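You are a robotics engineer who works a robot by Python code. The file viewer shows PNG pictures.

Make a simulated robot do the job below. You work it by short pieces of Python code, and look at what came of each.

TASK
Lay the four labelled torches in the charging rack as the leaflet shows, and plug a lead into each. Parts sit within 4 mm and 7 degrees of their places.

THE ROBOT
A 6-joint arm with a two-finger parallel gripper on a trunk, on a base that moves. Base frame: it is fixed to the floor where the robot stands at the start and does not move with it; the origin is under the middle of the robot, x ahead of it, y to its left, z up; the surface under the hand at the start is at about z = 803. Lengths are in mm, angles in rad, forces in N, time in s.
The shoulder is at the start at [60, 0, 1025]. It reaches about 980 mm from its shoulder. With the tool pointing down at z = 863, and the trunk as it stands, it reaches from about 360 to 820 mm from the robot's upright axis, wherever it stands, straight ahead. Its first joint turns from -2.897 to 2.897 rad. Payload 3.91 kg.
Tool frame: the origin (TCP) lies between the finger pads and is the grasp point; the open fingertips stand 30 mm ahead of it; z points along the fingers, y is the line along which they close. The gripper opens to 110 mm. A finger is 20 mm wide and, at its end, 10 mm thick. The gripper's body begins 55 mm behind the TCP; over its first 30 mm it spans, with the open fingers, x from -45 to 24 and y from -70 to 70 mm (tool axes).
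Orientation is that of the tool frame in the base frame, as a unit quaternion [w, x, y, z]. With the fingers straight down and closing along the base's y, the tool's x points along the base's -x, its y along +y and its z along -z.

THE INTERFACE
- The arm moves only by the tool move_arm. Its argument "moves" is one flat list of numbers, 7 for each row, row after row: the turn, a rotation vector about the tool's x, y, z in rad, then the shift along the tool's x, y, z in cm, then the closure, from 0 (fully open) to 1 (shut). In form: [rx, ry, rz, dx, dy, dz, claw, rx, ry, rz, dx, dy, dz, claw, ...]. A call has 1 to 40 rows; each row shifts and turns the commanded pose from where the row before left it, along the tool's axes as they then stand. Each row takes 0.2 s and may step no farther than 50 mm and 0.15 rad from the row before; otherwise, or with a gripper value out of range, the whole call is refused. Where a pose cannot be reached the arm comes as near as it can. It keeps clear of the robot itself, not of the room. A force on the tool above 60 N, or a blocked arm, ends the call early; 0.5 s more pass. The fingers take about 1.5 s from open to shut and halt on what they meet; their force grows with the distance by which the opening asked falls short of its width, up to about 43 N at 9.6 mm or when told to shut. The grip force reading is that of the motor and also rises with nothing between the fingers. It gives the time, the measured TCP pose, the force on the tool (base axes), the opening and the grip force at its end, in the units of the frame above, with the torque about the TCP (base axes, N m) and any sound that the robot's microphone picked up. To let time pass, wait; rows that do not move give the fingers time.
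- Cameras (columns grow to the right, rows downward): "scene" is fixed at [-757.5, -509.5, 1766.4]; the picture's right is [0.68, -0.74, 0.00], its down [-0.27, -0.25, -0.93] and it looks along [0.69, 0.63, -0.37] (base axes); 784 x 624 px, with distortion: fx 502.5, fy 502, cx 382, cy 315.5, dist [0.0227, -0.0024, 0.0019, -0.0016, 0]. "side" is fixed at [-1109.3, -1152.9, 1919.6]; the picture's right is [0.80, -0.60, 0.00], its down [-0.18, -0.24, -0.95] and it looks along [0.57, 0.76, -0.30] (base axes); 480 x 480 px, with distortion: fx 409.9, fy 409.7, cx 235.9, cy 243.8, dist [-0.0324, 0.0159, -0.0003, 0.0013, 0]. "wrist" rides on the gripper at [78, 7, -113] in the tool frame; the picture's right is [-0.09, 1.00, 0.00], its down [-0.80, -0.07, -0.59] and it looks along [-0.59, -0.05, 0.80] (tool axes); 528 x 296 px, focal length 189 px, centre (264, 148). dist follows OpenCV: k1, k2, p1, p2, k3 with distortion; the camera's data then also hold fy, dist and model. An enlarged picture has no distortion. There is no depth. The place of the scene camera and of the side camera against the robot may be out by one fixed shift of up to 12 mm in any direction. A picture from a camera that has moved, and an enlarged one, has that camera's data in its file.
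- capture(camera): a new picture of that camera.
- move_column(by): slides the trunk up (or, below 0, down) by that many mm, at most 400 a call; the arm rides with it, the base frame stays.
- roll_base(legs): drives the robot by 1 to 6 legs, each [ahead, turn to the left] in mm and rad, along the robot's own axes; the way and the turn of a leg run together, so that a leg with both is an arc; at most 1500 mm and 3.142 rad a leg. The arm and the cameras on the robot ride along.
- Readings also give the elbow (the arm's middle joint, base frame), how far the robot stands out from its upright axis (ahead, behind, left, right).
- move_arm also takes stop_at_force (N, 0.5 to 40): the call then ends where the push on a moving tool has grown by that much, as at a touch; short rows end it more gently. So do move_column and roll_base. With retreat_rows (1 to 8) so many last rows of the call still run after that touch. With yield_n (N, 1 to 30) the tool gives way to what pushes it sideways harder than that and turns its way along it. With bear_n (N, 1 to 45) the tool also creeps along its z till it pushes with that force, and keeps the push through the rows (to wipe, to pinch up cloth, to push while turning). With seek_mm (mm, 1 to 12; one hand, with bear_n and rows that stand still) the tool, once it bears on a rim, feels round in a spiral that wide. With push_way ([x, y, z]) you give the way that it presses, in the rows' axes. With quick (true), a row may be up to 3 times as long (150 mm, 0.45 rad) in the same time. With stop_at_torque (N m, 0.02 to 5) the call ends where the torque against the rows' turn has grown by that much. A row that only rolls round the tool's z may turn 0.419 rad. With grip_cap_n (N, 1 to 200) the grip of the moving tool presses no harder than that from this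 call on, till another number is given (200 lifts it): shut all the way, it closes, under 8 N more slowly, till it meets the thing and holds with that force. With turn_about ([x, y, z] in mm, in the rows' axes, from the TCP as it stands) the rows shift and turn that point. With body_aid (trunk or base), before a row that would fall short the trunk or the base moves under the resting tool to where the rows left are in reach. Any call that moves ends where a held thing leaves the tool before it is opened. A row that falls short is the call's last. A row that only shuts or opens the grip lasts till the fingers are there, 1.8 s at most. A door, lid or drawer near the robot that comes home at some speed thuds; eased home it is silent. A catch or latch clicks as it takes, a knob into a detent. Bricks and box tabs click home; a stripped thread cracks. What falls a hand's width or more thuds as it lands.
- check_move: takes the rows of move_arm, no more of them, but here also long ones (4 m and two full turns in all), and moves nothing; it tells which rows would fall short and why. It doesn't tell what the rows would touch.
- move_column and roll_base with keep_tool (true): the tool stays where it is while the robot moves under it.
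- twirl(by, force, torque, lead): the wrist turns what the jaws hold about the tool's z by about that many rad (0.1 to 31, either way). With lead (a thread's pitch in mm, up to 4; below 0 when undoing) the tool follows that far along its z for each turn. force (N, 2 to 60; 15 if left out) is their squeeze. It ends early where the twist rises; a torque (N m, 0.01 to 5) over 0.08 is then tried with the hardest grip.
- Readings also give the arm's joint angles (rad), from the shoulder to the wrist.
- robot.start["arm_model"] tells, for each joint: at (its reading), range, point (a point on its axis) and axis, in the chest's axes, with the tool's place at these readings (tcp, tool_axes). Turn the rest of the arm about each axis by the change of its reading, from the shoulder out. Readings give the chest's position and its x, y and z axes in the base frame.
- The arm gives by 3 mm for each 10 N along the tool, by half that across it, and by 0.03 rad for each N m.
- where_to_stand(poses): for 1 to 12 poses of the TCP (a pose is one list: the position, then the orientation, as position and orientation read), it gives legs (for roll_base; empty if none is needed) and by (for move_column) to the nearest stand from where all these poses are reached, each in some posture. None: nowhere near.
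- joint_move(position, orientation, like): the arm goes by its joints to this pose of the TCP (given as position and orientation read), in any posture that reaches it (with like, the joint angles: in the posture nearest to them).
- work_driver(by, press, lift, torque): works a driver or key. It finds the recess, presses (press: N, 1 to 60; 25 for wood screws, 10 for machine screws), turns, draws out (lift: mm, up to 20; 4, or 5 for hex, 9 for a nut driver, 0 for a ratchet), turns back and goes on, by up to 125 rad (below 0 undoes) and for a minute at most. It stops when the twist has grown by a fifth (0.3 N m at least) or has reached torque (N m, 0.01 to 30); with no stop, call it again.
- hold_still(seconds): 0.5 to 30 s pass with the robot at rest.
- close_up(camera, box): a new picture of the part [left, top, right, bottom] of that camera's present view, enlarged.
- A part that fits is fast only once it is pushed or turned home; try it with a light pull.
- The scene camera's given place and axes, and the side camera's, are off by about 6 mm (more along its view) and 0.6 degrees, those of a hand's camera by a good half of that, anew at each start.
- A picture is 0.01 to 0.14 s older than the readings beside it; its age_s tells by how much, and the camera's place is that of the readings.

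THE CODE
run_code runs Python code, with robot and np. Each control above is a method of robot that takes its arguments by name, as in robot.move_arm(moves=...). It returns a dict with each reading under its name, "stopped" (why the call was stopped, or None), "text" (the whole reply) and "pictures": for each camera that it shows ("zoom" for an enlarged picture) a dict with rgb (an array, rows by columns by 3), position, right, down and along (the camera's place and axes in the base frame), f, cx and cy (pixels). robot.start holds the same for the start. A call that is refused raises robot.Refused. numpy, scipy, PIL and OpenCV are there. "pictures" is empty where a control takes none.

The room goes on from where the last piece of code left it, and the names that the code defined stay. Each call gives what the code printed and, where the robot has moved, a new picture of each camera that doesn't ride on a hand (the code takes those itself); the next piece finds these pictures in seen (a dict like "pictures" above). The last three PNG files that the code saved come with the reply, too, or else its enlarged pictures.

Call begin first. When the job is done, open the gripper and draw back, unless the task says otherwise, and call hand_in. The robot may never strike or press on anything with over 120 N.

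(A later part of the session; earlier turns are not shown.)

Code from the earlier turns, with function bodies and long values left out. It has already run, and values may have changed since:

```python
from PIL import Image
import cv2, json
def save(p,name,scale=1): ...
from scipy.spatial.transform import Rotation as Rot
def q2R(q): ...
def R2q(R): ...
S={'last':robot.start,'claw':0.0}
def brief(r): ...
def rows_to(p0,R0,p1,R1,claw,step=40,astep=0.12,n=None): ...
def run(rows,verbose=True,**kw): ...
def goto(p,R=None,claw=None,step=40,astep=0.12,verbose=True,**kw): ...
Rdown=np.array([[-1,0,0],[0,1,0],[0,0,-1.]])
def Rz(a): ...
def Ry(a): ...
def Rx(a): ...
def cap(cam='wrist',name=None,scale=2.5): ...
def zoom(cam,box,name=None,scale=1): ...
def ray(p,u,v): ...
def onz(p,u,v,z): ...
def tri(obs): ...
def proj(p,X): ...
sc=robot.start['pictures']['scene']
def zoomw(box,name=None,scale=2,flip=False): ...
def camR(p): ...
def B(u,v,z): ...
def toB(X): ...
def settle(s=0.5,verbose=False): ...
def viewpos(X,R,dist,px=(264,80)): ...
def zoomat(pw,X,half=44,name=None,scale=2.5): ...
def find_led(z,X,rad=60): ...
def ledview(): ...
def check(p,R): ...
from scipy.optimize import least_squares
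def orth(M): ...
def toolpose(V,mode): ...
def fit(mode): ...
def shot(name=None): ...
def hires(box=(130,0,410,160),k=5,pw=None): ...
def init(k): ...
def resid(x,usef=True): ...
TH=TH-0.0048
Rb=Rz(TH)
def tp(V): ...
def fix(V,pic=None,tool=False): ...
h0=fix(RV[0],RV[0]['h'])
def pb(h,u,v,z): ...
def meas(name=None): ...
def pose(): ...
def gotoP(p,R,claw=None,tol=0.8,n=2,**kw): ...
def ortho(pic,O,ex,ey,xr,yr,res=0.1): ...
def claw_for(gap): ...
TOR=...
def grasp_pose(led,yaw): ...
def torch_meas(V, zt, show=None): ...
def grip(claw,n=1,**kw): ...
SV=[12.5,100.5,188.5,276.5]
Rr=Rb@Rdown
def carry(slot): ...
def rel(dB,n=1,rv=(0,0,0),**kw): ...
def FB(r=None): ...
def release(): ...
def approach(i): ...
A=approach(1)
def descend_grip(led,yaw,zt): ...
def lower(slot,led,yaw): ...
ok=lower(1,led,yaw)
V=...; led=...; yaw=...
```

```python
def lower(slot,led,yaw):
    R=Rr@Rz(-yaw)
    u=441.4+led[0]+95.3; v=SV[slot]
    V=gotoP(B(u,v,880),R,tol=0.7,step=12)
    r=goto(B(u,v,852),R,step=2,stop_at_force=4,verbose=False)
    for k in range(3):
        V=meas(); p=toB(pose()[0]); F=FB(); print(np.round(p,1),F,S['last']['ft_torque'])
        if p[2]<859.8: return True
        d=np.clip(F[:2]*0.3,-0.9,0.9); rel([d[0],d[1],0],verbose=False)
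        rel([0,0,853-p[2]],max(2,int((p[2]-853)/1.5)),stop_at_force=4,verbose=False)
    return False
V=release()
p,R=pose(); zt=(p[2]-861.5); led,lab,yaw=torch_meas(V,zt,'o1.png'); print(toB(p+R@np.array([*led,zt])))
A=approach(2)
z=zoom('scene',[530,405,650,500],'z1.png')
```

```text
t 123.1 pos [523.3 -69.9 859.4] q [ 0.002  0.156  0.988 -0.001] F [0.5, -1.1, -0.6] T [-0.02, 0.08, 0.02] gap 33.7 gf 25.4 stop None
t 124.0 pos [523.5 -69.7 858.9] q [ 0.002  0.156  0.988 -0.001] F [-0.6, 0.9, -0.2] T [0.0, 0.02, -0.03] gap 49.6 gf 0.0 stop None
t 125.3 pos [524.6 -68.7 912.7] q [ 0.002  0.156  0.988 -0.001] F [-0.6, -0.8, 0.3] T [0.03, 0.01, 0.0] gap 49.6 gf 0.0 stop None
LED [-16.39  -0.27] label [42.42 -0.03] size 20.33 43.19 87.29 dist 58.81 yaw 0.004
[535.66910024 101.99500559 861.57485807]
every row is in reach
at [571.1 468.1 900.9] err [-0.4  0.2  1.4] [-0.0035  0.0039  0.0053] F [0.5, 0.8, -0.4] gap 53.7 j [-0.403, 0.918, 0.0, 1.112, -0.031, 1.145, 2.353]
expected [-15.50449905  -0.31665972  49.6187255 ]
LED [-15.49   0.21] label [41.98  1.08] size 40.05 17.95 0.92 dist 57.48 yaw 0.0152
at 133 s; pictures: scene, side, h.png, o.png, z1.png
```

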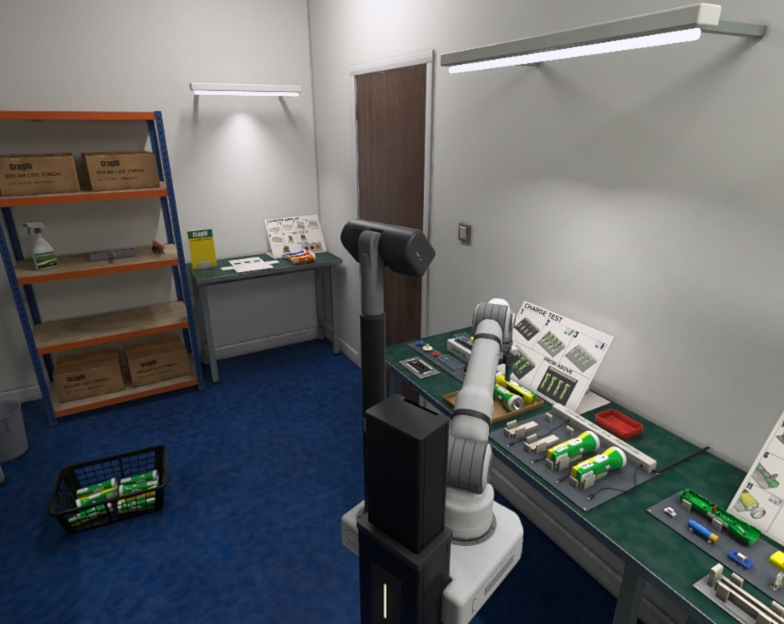

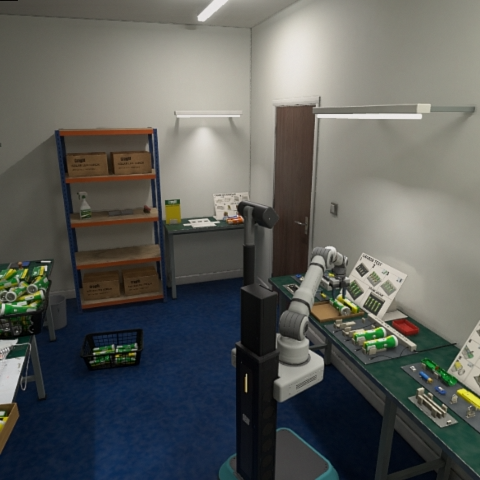

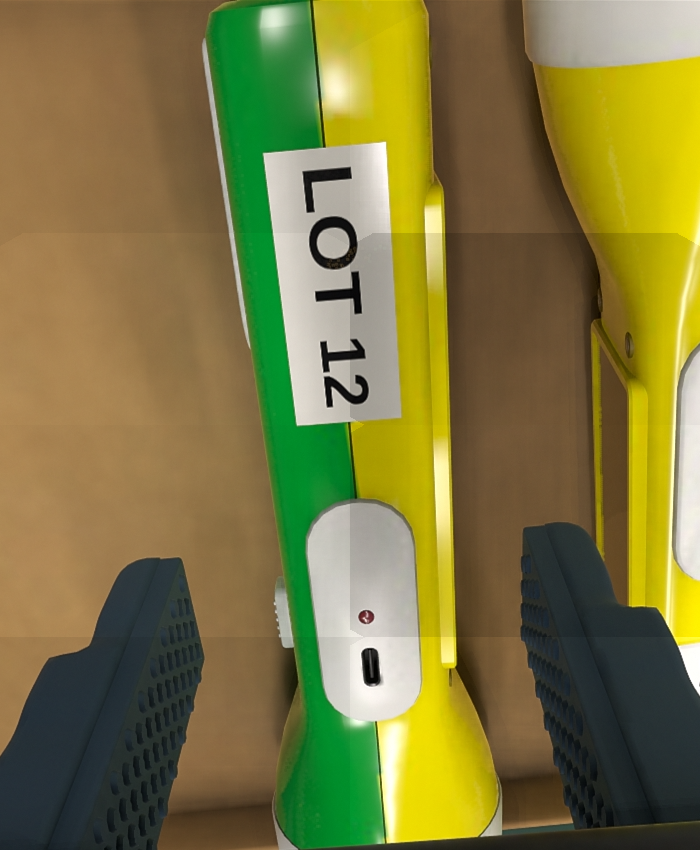

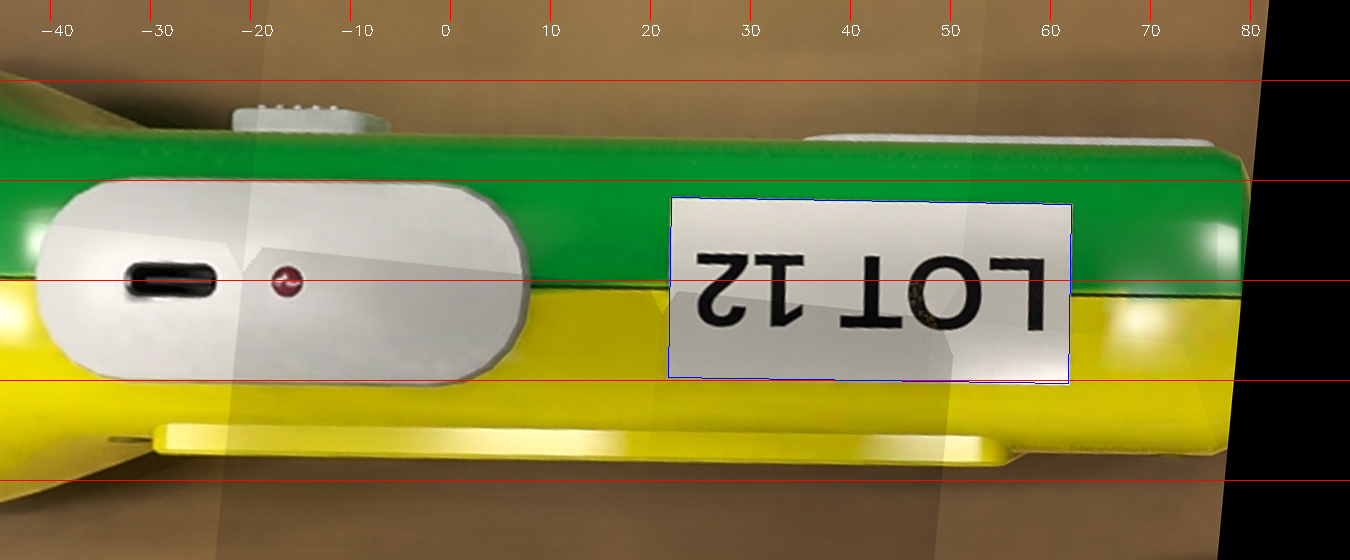

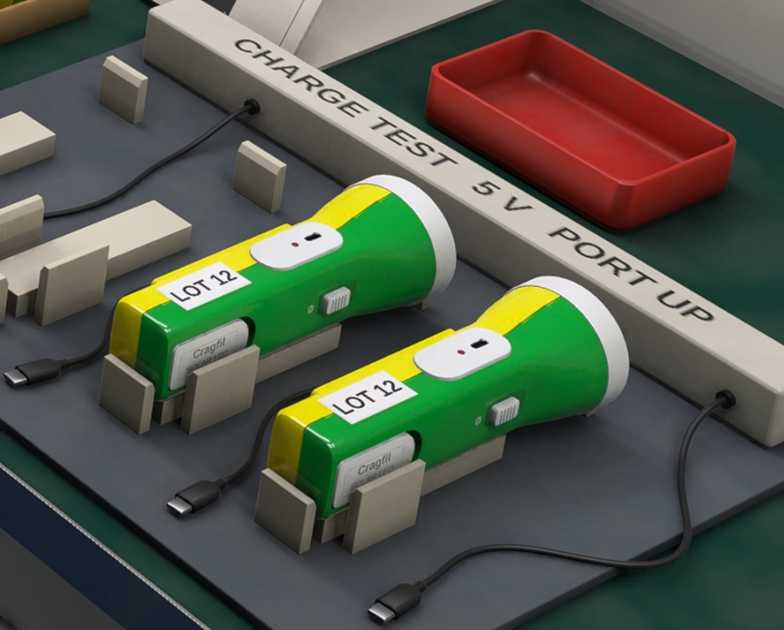

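```python
descend_grip(*A)
V=carry(2)
led,lab,yaw=torch_meas(V,-4.2,'o1.png')
assert abs(led[0]+18)<2.5 and abs(led[1])<0.6 and abs(yaw)<0.015
ok=lower(2,led,np.clip(yaw,0,0.005)); print(ok)
if ok:
    V=release()
    p,R=pose(); zt=(p[2]-861.5); led,lab,yaw=torch_meas(V,zt); print(toB(p+R@np.array([*led,zt])))
    A=approach(3)
z=zoom('scene',[500,390,650,510],'z1.png')
```

```text
t 135.9 pos [691.7 261.5 846.6] q [ 0.011  0.828  0.56  -0.019] F [0.2, 0.4, -0.4] T [-0.04, 0.04, -0.05] gap 53.7 gf 0.0 stop None
err [ 0.2  0.7 -0.8]
t 138.0 pos [691.3 262.5 847.3] q [ 0.011  0.828  0.56  -0.019] F [-1.5, -0.3, 0.9] T [-0.01, -0.04, 0.0] gap 33.8 gf 25.9 stop None
t 139.0 pos [691.2 262.  877.1] q [ 0.011  0.828  0.56  -0.019] F [0.2, 0.1, -0.7] T [0.06, -0.04, 0.0] gap 33.8 gf 25.4 stop None
t 140.2 pos [689.1 262.2 977.2] q [ 0.011  0.828  0.56  -0.019] F [-0.1, -0.5, -1.7] T [0.02, -0.02, -0.03] gap 33.8 gf 25.7 stop None
t 144.0 pos [552.1  15.1 973.8] q [0.001 0.164 0.986 0.   ] F [0.7, 0.0, -1.6] T [-0.02, 0.01, 0.04] gap 33.8 gf 26.0 stop None
at [516.5 188.4 906.1] err [ 1.5  0.1 -1.1] [-0.0005  0.0008  0.0023] F [-0.4, -0.7, -0.9] gap 33.8 j [-0.028, 0.471, 0.0, 1.944, 0.0, 0.724, 0.351]
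LED [-18.65  -0.13] label [39.29  0.61] size 40.22 19.31 0.15 dist 57.94 yaw 0.0127
at [517.9 189.  879.9] err [ 0.2 -0.5  0.1] [ 0.      0.0007 -0.0024] F [0.4, 0.2, -0.6] gap 33.8 j [-0.028, 0.52, 0.0, 1.951, 0.0, 0.668, 0.349]
[518.3 188.4 858. ] [ 0.1  0.  -1.3] [0.0, 0.01, -0.03]
True
t 153.4 pos [551.4  12.8 857.4] q [-0.001  0.16   0.987  0.   ] F [0.2, -0.2, 0.3] T [0.02, 0.11, 0.0] gap 33.8 gf 26.0 stop None
t 154.4 pos [551.4  13.3 856.7] q [-0.001  0.16   0.987  0.   ] F [0.1, -0.4, 0.2] T [0.01, -0.01, 0.02] gap 49.6 gf 0.0 stop None
t 155.6 pos [552.   13.2 911.5] q [0.    0.16  0.987 0.   ] F [0.1, -0.7, -0.7] T [0.0, 0.0, 0.01] gap 49.6 gf 0.0 stop None
LED [-19.39   0.42] label [40.05  0.09] size 20.91 43.31 89.31 dist 59.44 yaw -0.0055
[537.41299727 189.1992707  861.4658284 ]
every row is in reach
at [637.8 453.4 901.9] err [ 0.9 -0.1  0.4] [ 0.0026  0.0021 -0.0016] F [0.2, -1.3, -0.1] gap 53.5 j [-0.307, 1.021, 0.0, 0.902, 0.04, 1.197, -0.988]
expected [-15.53755642  -0.96037049  50.5763103 ]
LED [-16.2  -0.4] label [41.19 -1.36] size 17.87 39.98 89.19 dist 57.4 yaw -0.0167
at 164 s; pictures: scene, side, h.png, o.png, z1.png
```

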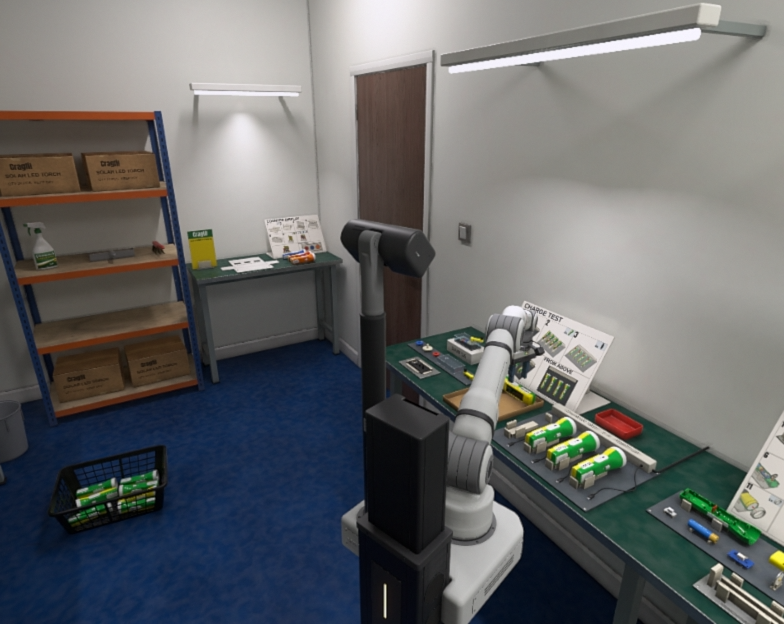

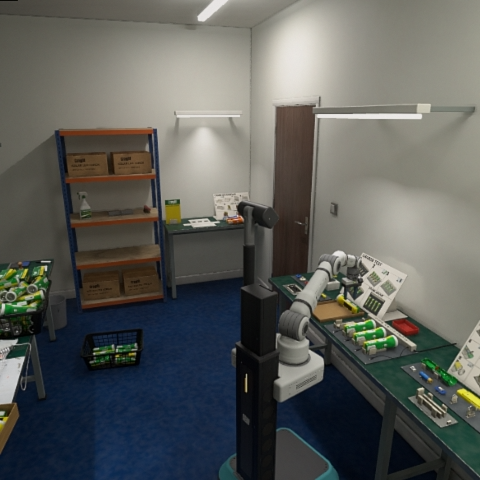

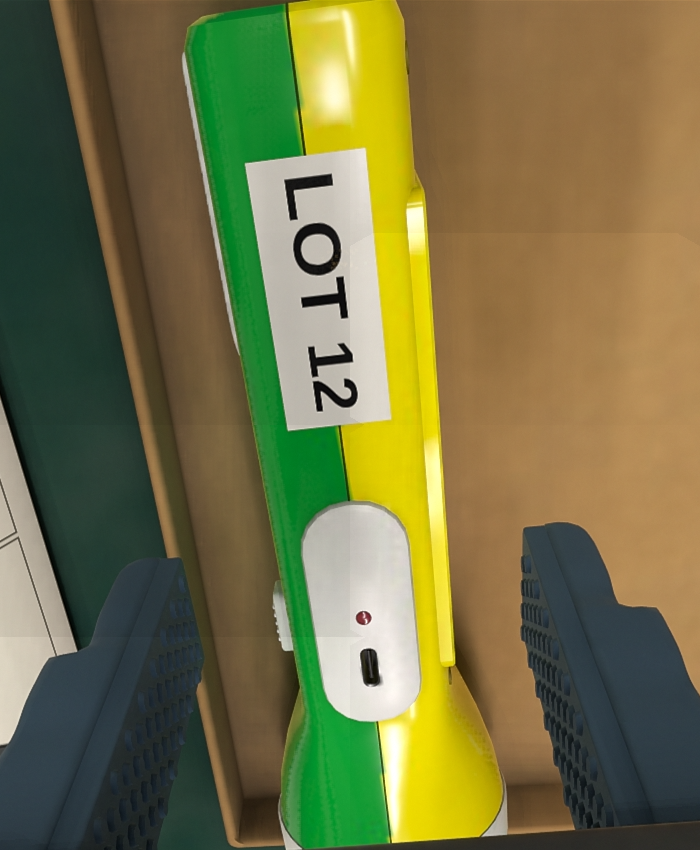

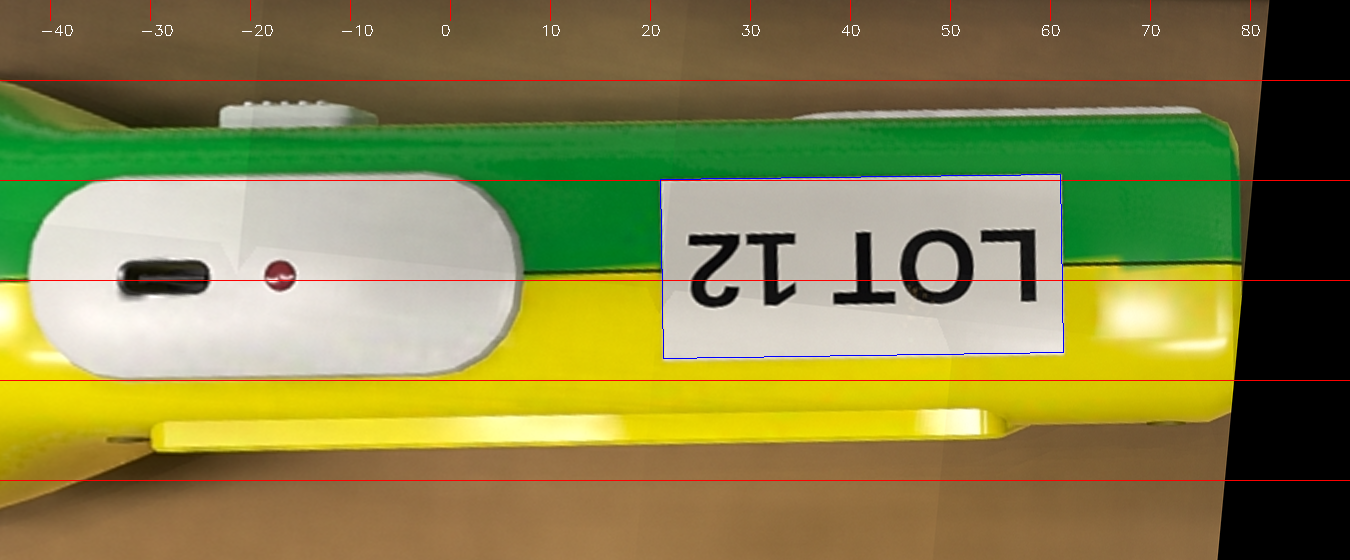

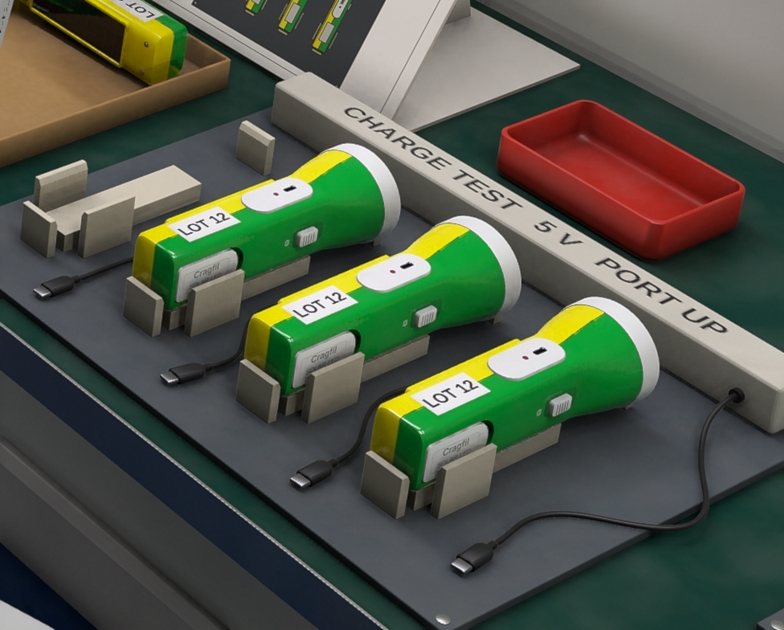

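```python
descend_grip(*A)
V=carry(3)
led,lab,yaw=torch_meas(V,-4.2,'o1.png')
assert abs(led[0]+18)<2.5 and abs(led[1])<0.6 and abs(yaw)<0.02
ok=lower(3,led,np.clip(yaw,0,0.005)); print(ok)
if ok:
    V=release()
    p,R=pose(); zt=(p[2]-861.5); led,lab,yaw=torch_meas(V,zt); print(toB(p+R@np.array([*led,zt])))
z=zoom('scene',[500,370,650,510],'z1.png')
```

```text
t 166.4 pos [748.9 226.9 848.2] q [ 0.015 -0.604  0.797  0.015] F [-1.2, 0.2, -0.8] T [-0.03, 0.01, 0.01] gap 53.5 gf 0.1 stop None
err [ 0.  -0.9  1. ]
t 168.3 pos [748.6 226.6 848. ] q [ 0.015 -0.604  0.797  0.015] F [-0.2, -0.1, 1.1] T [0.06, -0.01, 0.0] gap 33.7 gf 27.0 stop None
t 169.3 pos [748.7 227.5 878.5] q [ 0.015 -0.604  0.797  0.015] F [0.4, -1.1, -0.4] T [0.0, -0.01, -0.01] gap 33.7 gf 27.0 stop None
t 170.5 pos [749.  223.7 977.6] q [ 0.015 -0.604  0.797  0.013] F [-0.4, 0.8, -1.6] T [0.0, 0.02, 0.05] gap 33.7 gf 26.6 stop None
t 174.4 pos [580.4  95.7 974.3] q [0.001 0.156 0.988 0.003] F [-0.2, -0.3, -1.1] T [0.01, 0.03, -0.02] gap 33.7 gf 27.1 stop None
at [516.7 274.6 906. ] err [ 1.3  1.9 -1. ] [0.0003 0.0042 0.0008] F [-0.1, -0.3, -2.4] gap 33.7 j [-0.185, 0.539, 0.0, 1.819, -0.002, 0.778, 0.51]
LED [-17.64  -0.05] label [39.69  0.73] size 39.91 18.74 0.42 dist 57.33 yaw 0.0135
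at [518.3 276.  879.8] err [0.8 0.5 0.2] [ 0.0002  0.0022 -0.0033] F [-0.3, 0.6, -0.6] gap 33.7 j [-0.185, 0.588, 0.0, 1.822, -0.002, 0.73, 0.508]
[519.5 275.5 858.9] [-0.6 -0.1 -1.3] [-0.01, 0.07, 0.08]
True
t 185.7 pos [579.6  95.3 859. ] q [-0.001  0.16   0.987  0.   ] F [-0.9, -0.9, 1.3] T [0.05, 0.21, 0.03] gap 33.7 gf 27.2 stop None
t 186.7 pos [579.7  96.  856.7] q [-0.002  0.159  0.987  0.001] F [-0.1, 0.3, 0.0] T [0.0, 0.01, 0.03] gap 49.6 gf 0.2 stop None
t 188.0 pos [582.4  94.9 911.4] q [-0.002  0.159  0.987  0.001] F [0.0, 0.7, 0.5] T [-0.01, 0.02, -0.05] gap 49.6 gf 0.0 stop None
LED [-16.31   0.65] label [42.05  0.65] size 21.3 41.7 90.0 dist 58.36 yaw 0.0001
[537.49714919 276.45040096 861.42762595]
at 188 s; pictures: scene, side, o1.png, h.png, z1.png
```

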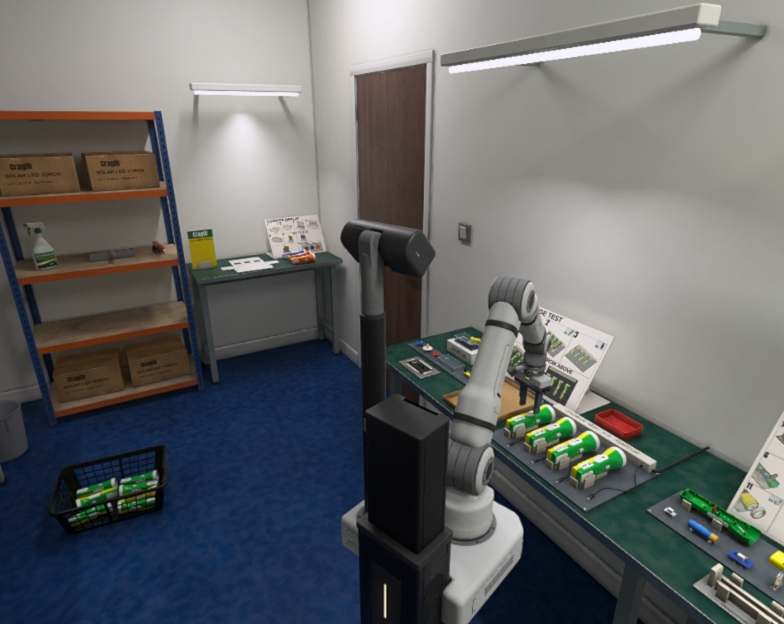

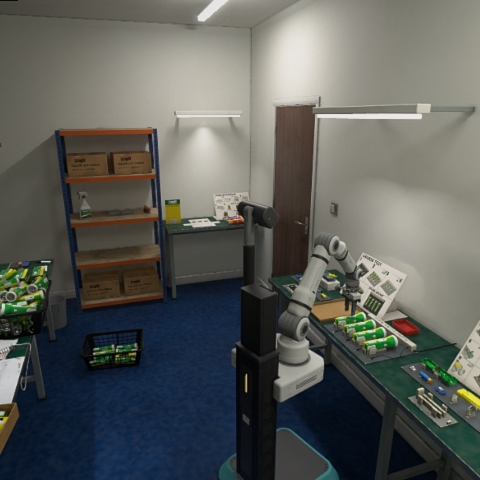

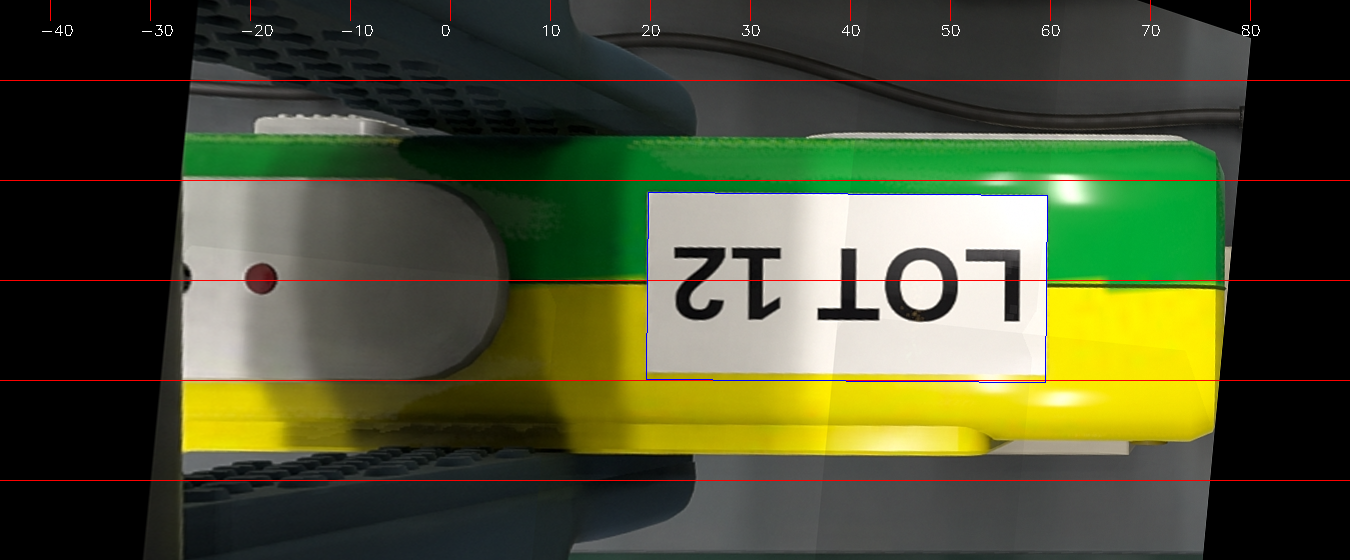

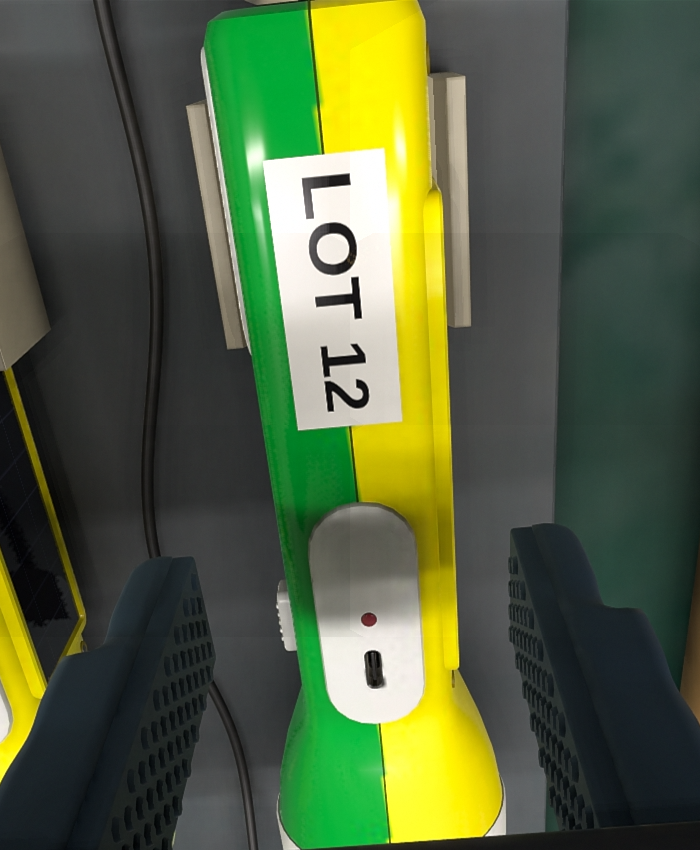

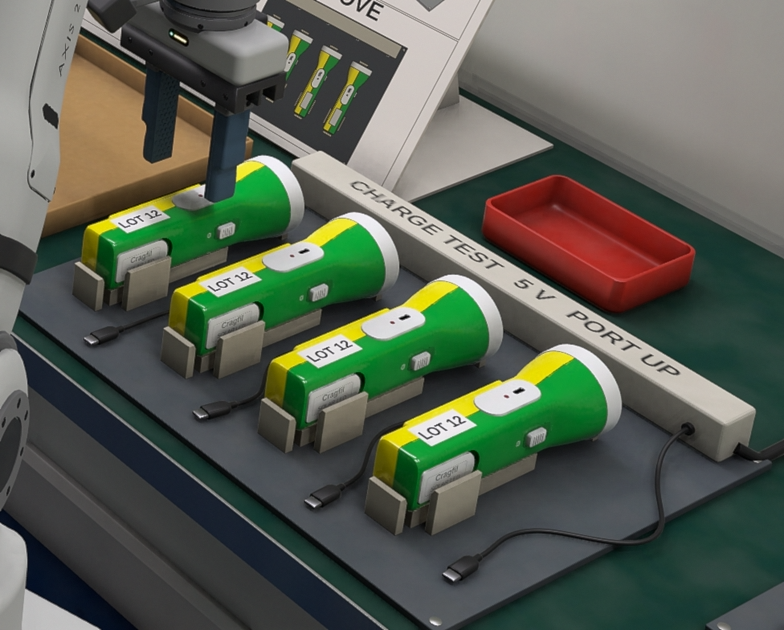

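```python
p,R=pose(); goto([p[0],p[1],990],R,verbose=False)
P=B(480,-20,990); d=P+[0,0,90]-sc['position']; d/=np.linalg.norm(d)
zt=np.array([0,0,-1.]); zt-=d*(zt@d); zt/=np.linalg.norm(zt)
for sgn in (1,-1):
    y=d*sgn; R=np.stack([np.cross(y,zt),y,zt],1); print(sgn,check(P,R)['text'][:150],Rot.from_matrix(pose()[1].T@R).magnitude())
y=d*-1; R=np.stack([np.cross(y,zt),y,zt],1)
V=gotoP(P,R,claw_for(20))
p,R=pose(); u,v=proj(sc,p-R[:,2]*90)
z=zoom('scene',[u-66,v-56,u+66,v+56],'z1.png')
im,xs,ys=ortho(z,p,R[:,0],R[:,2],(-130,130),(-230,50),0.3)
for x in range(-120,130,20): cv2.line(im,(int((x+130)/.3),0),(int((x+130)/.3),1000),(255,0,0),1); cv2.putText(im,str(x),(int((x+130)/.3)+2,15),0,0.5,(255,255,0),1)
for y in range(-220,50,20): cv2.line(im,(0,int((y+230)/.3)),(1000,int((y+230)/.3)),(255,0,0),1); cv2.putText(im,str(y),(2,int((y+230)/.3)-2),0,0.5,(255,255,0),1)
Image.fromarray(im).save('o.png')
```

```text
1 every row is in reach 1.0896330175175881
-1 every row is in reach 2.195098880851299
at [480.1 -18.1 989.3] err [-0.1 -1.9  0.7] [ 0.002  -0.0078 -0.0024] F [0.0, 0.2, -0.1] gap 20.1 j [0.286, 0.412, 0.0, 1.845, -0.276, 1.326, -2.002]
at 196 s; pictures: scene, side, z1.png, o.png
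```

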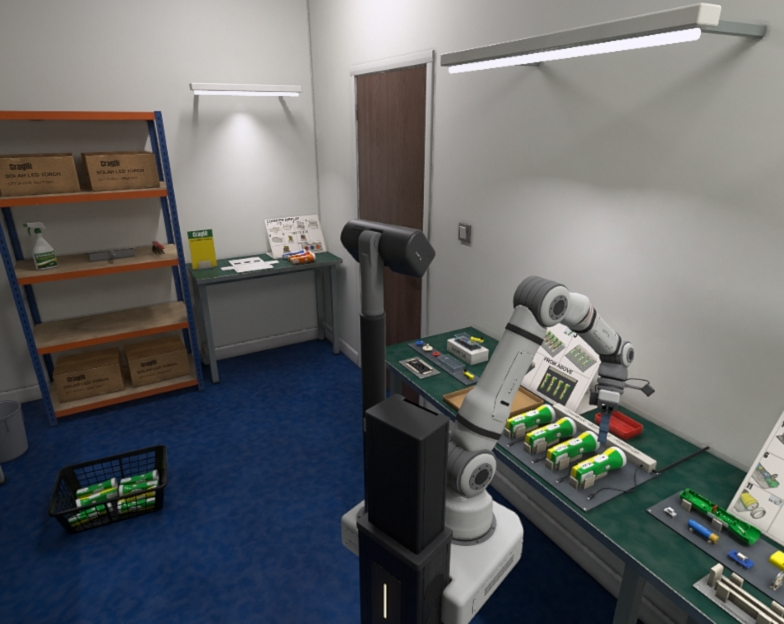

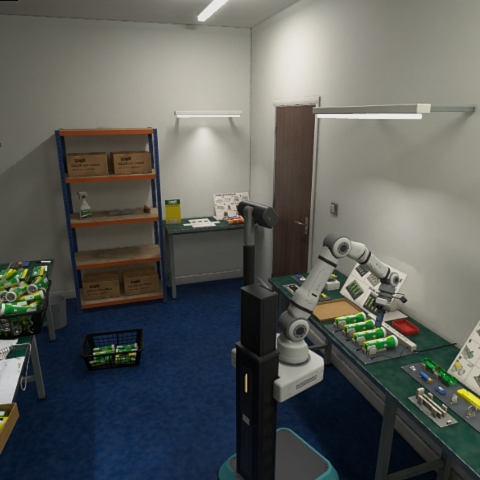

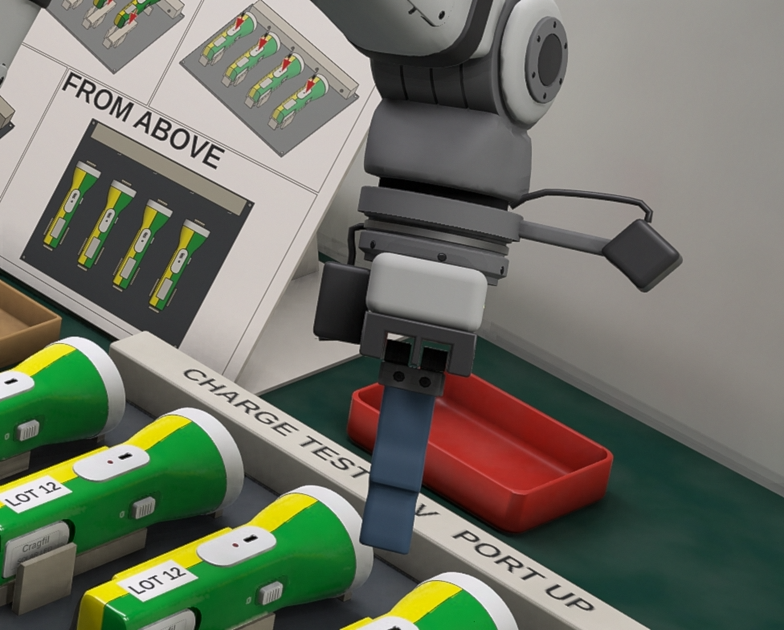

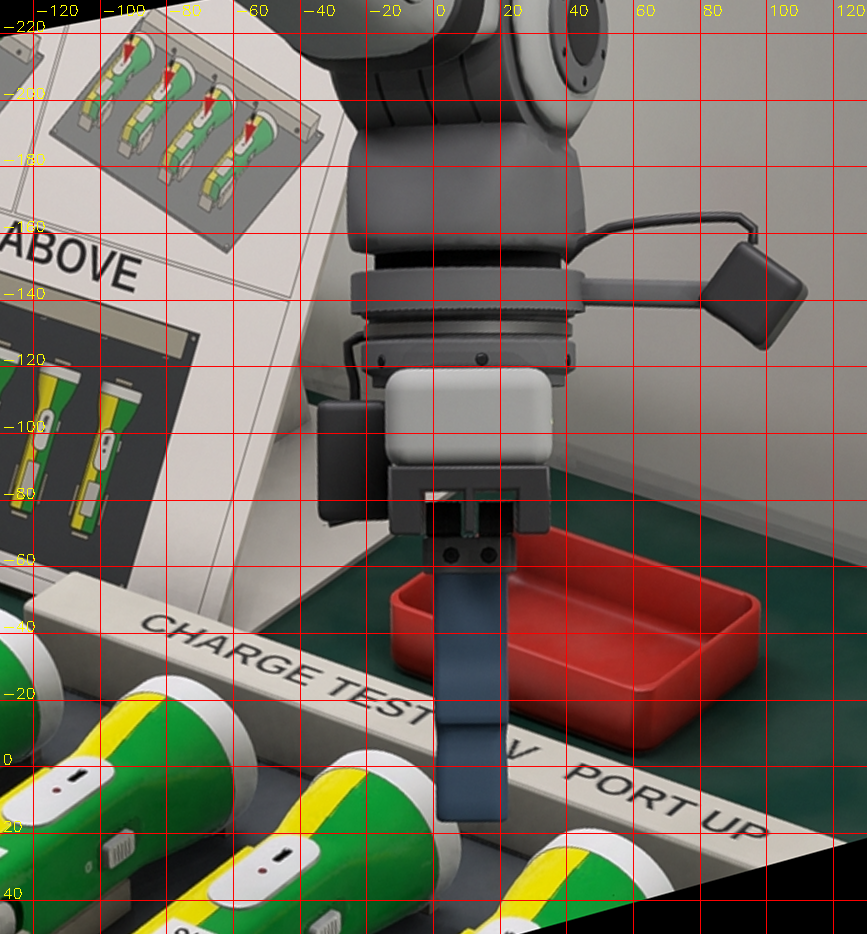

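```python
AM=robot.start['arm_model']; JI=[0,1,3,4,5,6]
def FK(q,chest=np.array([0.5,0,1025.]),Rc=np.eye(3)):
    R=np.eye(3); t=np.zeros(3)
    for j in JI:
        a=np.array(AM['axis'][j]); a=a/np.linalg.norm(a); pt=np.array(AM['point'][j])
        Rj=Rot.from_rotvec(a*(q[j]-AM['at'][j])).as_matrix()
        t=R@(pt-Rj@pt)+t; R=R@Rj
    return chest+Rc@(R@np.array(AM['tcp'])+t), Rc@R@np.array(AM['tool_axes']).T
def IK(p,R,q0,chest=np.array([0.5,0,1025.]),Rc=np.eye(3)):
    def f(x):
        q=np.zeros(7);q[JI]=x; pp,RR_=FK(q,chest,Rc); return np.r_[pp-p,300*Rot.from_matrix(RR_.T@R).as_rotvec()]
    s_=least_squares(f,np.array(q0)[JI]); q=np.zeros(7); q[JI]=s_.x; return q,np.linalg.norm(s_.fun)
print(FK(S['last']['joint angles'])[0],pose()[0])
for n,pts in dict(p0=[(141.5,179),(147.5,200),(168,273)],p3=[(933,2),(932.5,23),(930,110)],p1=[(366.5,82),(371,104),(387,184)],p2=[(650,59),(649,81),(645,163)]).items():
    a_,b_,c_=[toB(onz(h0,*q,809.7)) for q in pts]; print(n,np.round(a_,1),np.round(c_,1),'psi',round(np.arctan2(c_[1]-a_[1],c_[0]-a_[0]),3))
AL=np.radians(40)
def Rpick(psi,al=AL): return Rb@Rz(psi)@Ry(al)@Rz(np.pi)@Rdown
def Rins(al=AL,side=1): return Rb@Rz(-side*np.pi/2)@Ry(al-np.pi/2)@Rz(np.pi)@Rdown
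PL={0:(450,-34,-0.1),1:(428,45.5,0.06),2:(430,140,-0.13),3:(425,235,-0.05)}
for k,(u,v,psi) in PL.items():
    R=Rpick(psi); p=B(u,v,807)-R@np.array([10,0,30]); q,e=IK(p,R,[0.2,0.5,0,1.8,0,1.3,-3.0]); print(k,'pick',np.round(q,2),round(e,1))
    for side in (1,-1):
        R=Rins(side=side); p=B(548,SV[k],875)-R@np.array([10,0,30]); q,e=IK(p,R,[0.0,0.6,0,1.8,side*0.8,1.3,-side*1.5]); print('   ins',side,np.round(q,2),round(e,1))
```

```text
[ 450.16982404 -171.14584561  991.93255306] [ 449.28670488 -170.08768988  989.29072882]
p0 [428.9 -41.6 809.7] [459.6 -39.5 809.7] psi 0.068
p3 [402.5 237.9 809.7] [433.6 237.5 809.7] psi -0.012
p1 [407.2  44.3 809.7] [438.5  46.1 809.7] psi 0.06
p2 [409.7 142.5 809.7] [440.5 138.3 809.7] psi -0.134
0 pick [ 0.45  0.78  0.    1.79 -0.02  1.27 -3.16] 0.0
   ins 1 [-0.03  0.7   0.    1.86 -0.9   1.17 -0.6 ] 0.0
   ins -1 [0.7  0.71 0.   1.84 0.88 1.19 0.6 ] 0.0
1 pick [ 0.26  0.74  0.    1.88  0.01  1.22 -3.14] 0.0
   ins 1 [-0.18  0.76  0.    1.72 -0.78  1.28 -0.59] 0.0
   ins -1 [0.54 0.67 0.   1.93 1.01 1.09 0.61] 0.0
2 pick [ 0.13  0.75  0.    1.84  0.22  1.22 -2.96] 0.0
   ins 1 [-0.3   0.85  0.    1.54 -0.68  1.41 -0.6 ] 0.0
   ins -1 [0.36 0.65 0.   1.96 1.15 1.   0.64] 0.0
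3 pick [-0.06  0.8   0.    1.75  0.29  1.26 -2.89] 0.0
   ins 1 [-0.41  0.97  0.    1.29 -0.6   1.57 -0.61] 0.0
   ins -1 [0.18 0.66 0.   1.95 1.27 0.92 0.69] 0.0
at 196 s; pictures: none, as the robot has not moved
```

```python
for dv_ in (-100,-130,-160):
  for k,(u,v,psi) in {0:(450,-40,0.068),1:(428,45.5,0.06),3:(425,237.5,-0.012)}.items():
    R=Rpick(psi); p=B(u,v,807)-R@np.array([10,0,30]); q,e=IK(p,R,[0.2,0.5,0,1.8,0,1.3,-3.0],B(-10,dv_,1025),Rb)
    R=Rins(); p=B(548,SV[k],875)-R@np.array([10,0,30]); q2,e2=IK(p,R,[0.0,0.6,0,1.8,-0.8,1.3,-0.6],B(-10,dv_,1025),Rb); print(dv_,k,np.round(q,2),np.round(q2,2),round(e2,1))
goto(B(440,60,1060),Rb@Rz(np.pi/2)@Rdown)
r=robot.roll_base(legs=[[-140,0],[0,-0.9],[147,0],[0,0.9+TH+0.004]]); S['last']=r; print(r['text']); print(toB([*r['robot x, y, heading'][:2],0]))
```

```text
-100 0 [-0.13  0.79  0.    1.76  0.04  1.29 -3.11] [-0.54  0.8   0.    1.64 -0.74  1.33 -0.61] 0.0
-100 1 [-0.29  0.78  0.    1.78  0.15  1.27 -3.01] [-0.66  0.9   0.    1.43 -0.65  1.47 -0.61] 0.0
-100 3 [-0.57  0.91  0.    1.49  0.37  1.37 -2.75] [-0.85  1.26  0.    0.67 -0.56  1.89 -0.71] 0.0
-130 0 [-0.18  0.8   0.    1.75  0.08  1.29 -3.08] [-0.58  0.83  0.    1.58 -0.71  1.38 -0.61] 0.0
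-130 1 [-0.34  0.8   0.    1.74  0.19  1.28 -2.98] [-0.7   0.94  0.    1.35 -0.63  1.52 -0.62] 0.0
-130 3 [-0.61  0.95  0.    1.41  0.39  1.4  -2.71] [-0.87  1.49  0.    0.2  -0.61  2.11 -0.84] 0.7
-160 0 [-0.23  0.81  0.    1.72  0.11  1.3  -3.04] [-0.62  0.86  0.    1.51 -0.68  1.42 -0.61] 0.0
-160 1 [-0.39  0.82  0.    1.7   0.22  1.3  -2.94] [-0.73  0.98  0.    1.25 -0.61  1.58 -0.63] 0.0
-160 3 [-0.65  0.98  0.    1.33  0.41  1.43 -2.66] [-0.9   1.48  0.    0.2  -0.6   2.09 -0.82] 21.0
t 197.8 pos [ 435.   -84.9 1059.8] q [ 0.001 -0.581  0.814  0.001] F [0.3, -1.1, 0.8] T [-0.03, -0.01, -0.05] gap 20.1 gf 0.1 stop None
t: 204.9
position: [340.8, -328.6, 1060.9]
orientation: [0.002, -0.451, 0.893, 0.002]
ft_force: [-0.4, -0.3, 0.6]
ft_torque: [-0.01, -0.02, 0.01]
finger_gap: 20.1
grip_force: 0.0
joint angles: [0.225, 0.024, 0.0, 2.08, 0.005, 1.037, -1.47]
elbow: [49.6, -159.3, 1419.7]
trunk travel left (down, up): [-448.0, 162.0]
robot x, y, heading: [-47.2, -116.3, -0.307]
stands out: [496.0, 260.0, 263.0, 263.0]
chest position: [-48.7, -116.0, 1023.1]
chest axes: [[0.9539, -0.3002, 0.0], [0.3002, 0.9539, 0.0001], [0.0, -0.0001, 1.0]]
[  -7.69432125 -125.27700276    0.        ]
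at 205 s; pictures: scene, side
```

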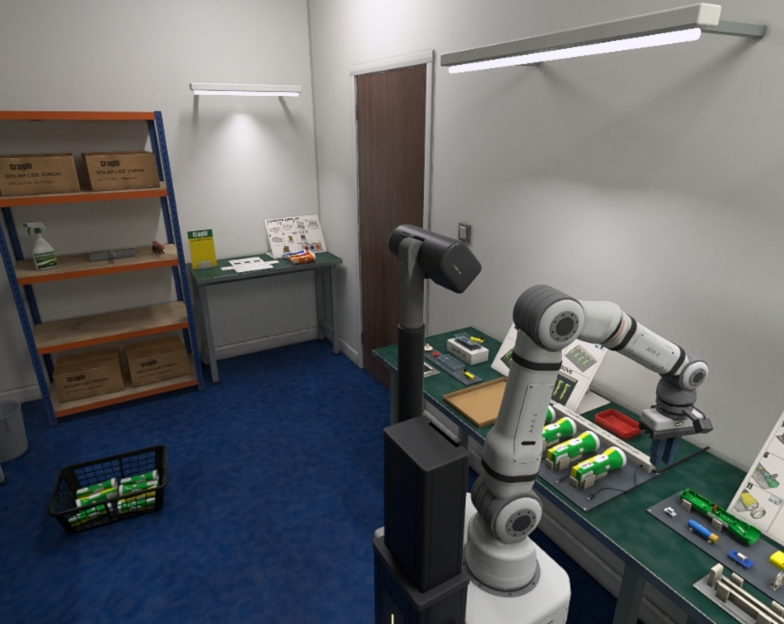

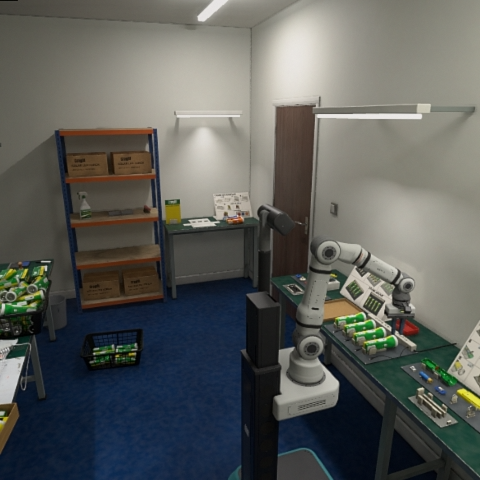

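```python
r=robot.roll_base(legs=[[0,0.48],[-120,0],[0,-1.0],[120,0],[0,0.5]]); S['last']=r; print(r['text']); print(toB([*r['robot x, y, heading'][:2],0]))
def chest():
    r=S['last']; return np.array(r['chest position']),np.array(r['chest axes']).T
PL={0:(443,-40.6,0.068),1:(421,45.1,0.06),2:(423.5,140.6,-0.134),3:(416.5,237.7,-0.012)}
for k,(u,v,psi) in PL.items():
    R=Rpick(psi); p=B(u+6,v,807)-R@np.array([10,0,30]); q,e=IK(p,R,[0.2,0.5,0,1.8,0,1.3,-3.0],*chest())
    R=Rins(); p=B(548,SV[k],875)-R@np.array([10,0,30]); q2,e2=IK(p,R,[0.0,0.6,0,1.8,-0.8,1.3,-0.6],*chest()); print(k,np.round(q,2),np.round(q2,2),round(e2,1))
```

```text
t: 213.3
position: [298.8, -450.9, 1060.5]
orientation: [0.002, -0.44, 0.898, 0.002]
ft_force: [0.0, -0.4, -0.7]
ft_torque: [-0.01, 0.01, -0.01]
finger_gap: 20.1
grip_force: 0.0
joint angles: [0.227, 0.024, 0.0, 2.082, 0.005, 1.037, -1.47]
elbow: [10.0, -275.2, 1421.3]
trunk travel left (down, up): [-448.0, 162.0]
robot x, y, heading: [-85.6, -229.4, -0.334]
stands out: [496.0, 260.0, 263.0, 263.0]
chest position: [-85.1, -228.6, 1023.1]
chest axes: [[0.9457, -0.3251, 0.0001], [0.3251, 0.9457, -0.0001], [0.0, 0.0001, 1.0]]
[  -8.06640494 -244.71749654    0.        ]
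0 [-0.38  0.84  0.    1.64  0.2   1.34 -2.95] [-0.74  0.97  0.    1.27 -0.61  1.57 -0.62] 0.0
1 [-0.53  0.87  0.    1.57  0.3   1.35 -2.84] [-0.83  1.15  0.    0.9  -0.56  1.78 -0.67] 0.0
2 [-0.62  0.94  0.    1.41  0.46  1.36 -2.63] [-0.91  1.48  0.    0.2  -0.6   2.1  -0.82] 17.2
3 [-0.76  1.11  0.    1.05  0.46  1.53 -2.53] [-0.98  1.47  0.    0.2  -0.57  2.05 -0.76] 78.8
at 213 s; pictures: scene, side
```

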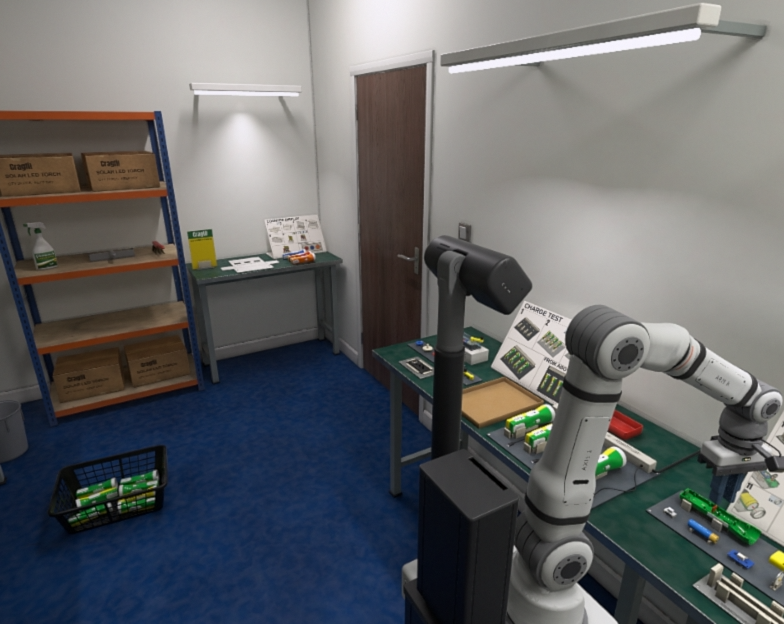

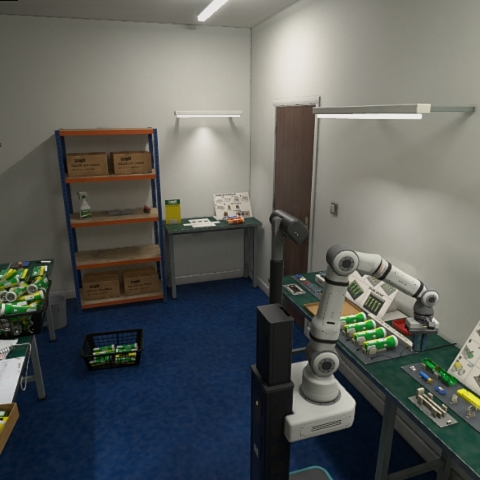

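```python
R=Rb@Rz(np.pi-0.01)@Rdown
goto(B(430,-45,1000),Rb@Rz(2.3)@Rdown)
V=gotoP(B(405,-48,872),R,claw_for(40),tol=1.5,n=0)
h=V['h']=hires((200,0,340,130),6,V['pw']); save(h,'h.png'); Vp0=V
def grid(im,xs,ys,step=5,lab=10):
    im=im.copy(); res=xs[1]-xs[0]
    for x in np.arange(np.ceil(xs[0]/step)*step,xs[-1],step):
        c=int(round((x-xs[0])/res)); cv2.line(im,(c,0),(c,12),(255,0,0),1); cv2.putText(im,str(int(x)),(c-12,26),0,0.45,(255,255,0),1)
        for y in np.arange(np.ceil(ys[0]/step)*step,ys[-1],step): cv2.circle(im,(c,int(round((y-ys[0])/res))),1,(255,0,0),-1)
    for y in np.arange(np.ceil(ys[0]/step)*step,ys[-1],step):
        c=int(round((y-ys[0])/res)); cv2.line(im,(0,c),(12,c),(255,0,0),1); cv2.putText(im,str(int(y)),(14,c+4),0,0.45,(255,255,0),1)
    return im
eu,ev,ez=Rb[:,0],Rb[:,1],np.array([0,0,1.])
im,xs,ys=ortho(fix(V,h),[0,0,809.7],eu,-ev,(420,480),(25,55),0.05); Image.fromarray(grid(im,xs,ys)).save('o.png')
```

```text
t 215.6 pos [ 393.7 -183.1  999.2] q [ 0.001  0.835 -0.55  -0.001] F [-0.7, 0.1, 0.3] T [0.04, 0.01, 0.01] gap 20.1 gf 0.0 stop None
at [402.1 -47.1 872.1] err [ 2.9 -0.9 -0.1] [0.0004 0.0039 0.0004] F [0.8, 0.7, 0.3] gap 40.1 j [-0.52, 0.387, 0.0, 2.232, 0.002, 0.525, -2.62]
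at 218 s; pictures: scene, side, h.png, o.png
```

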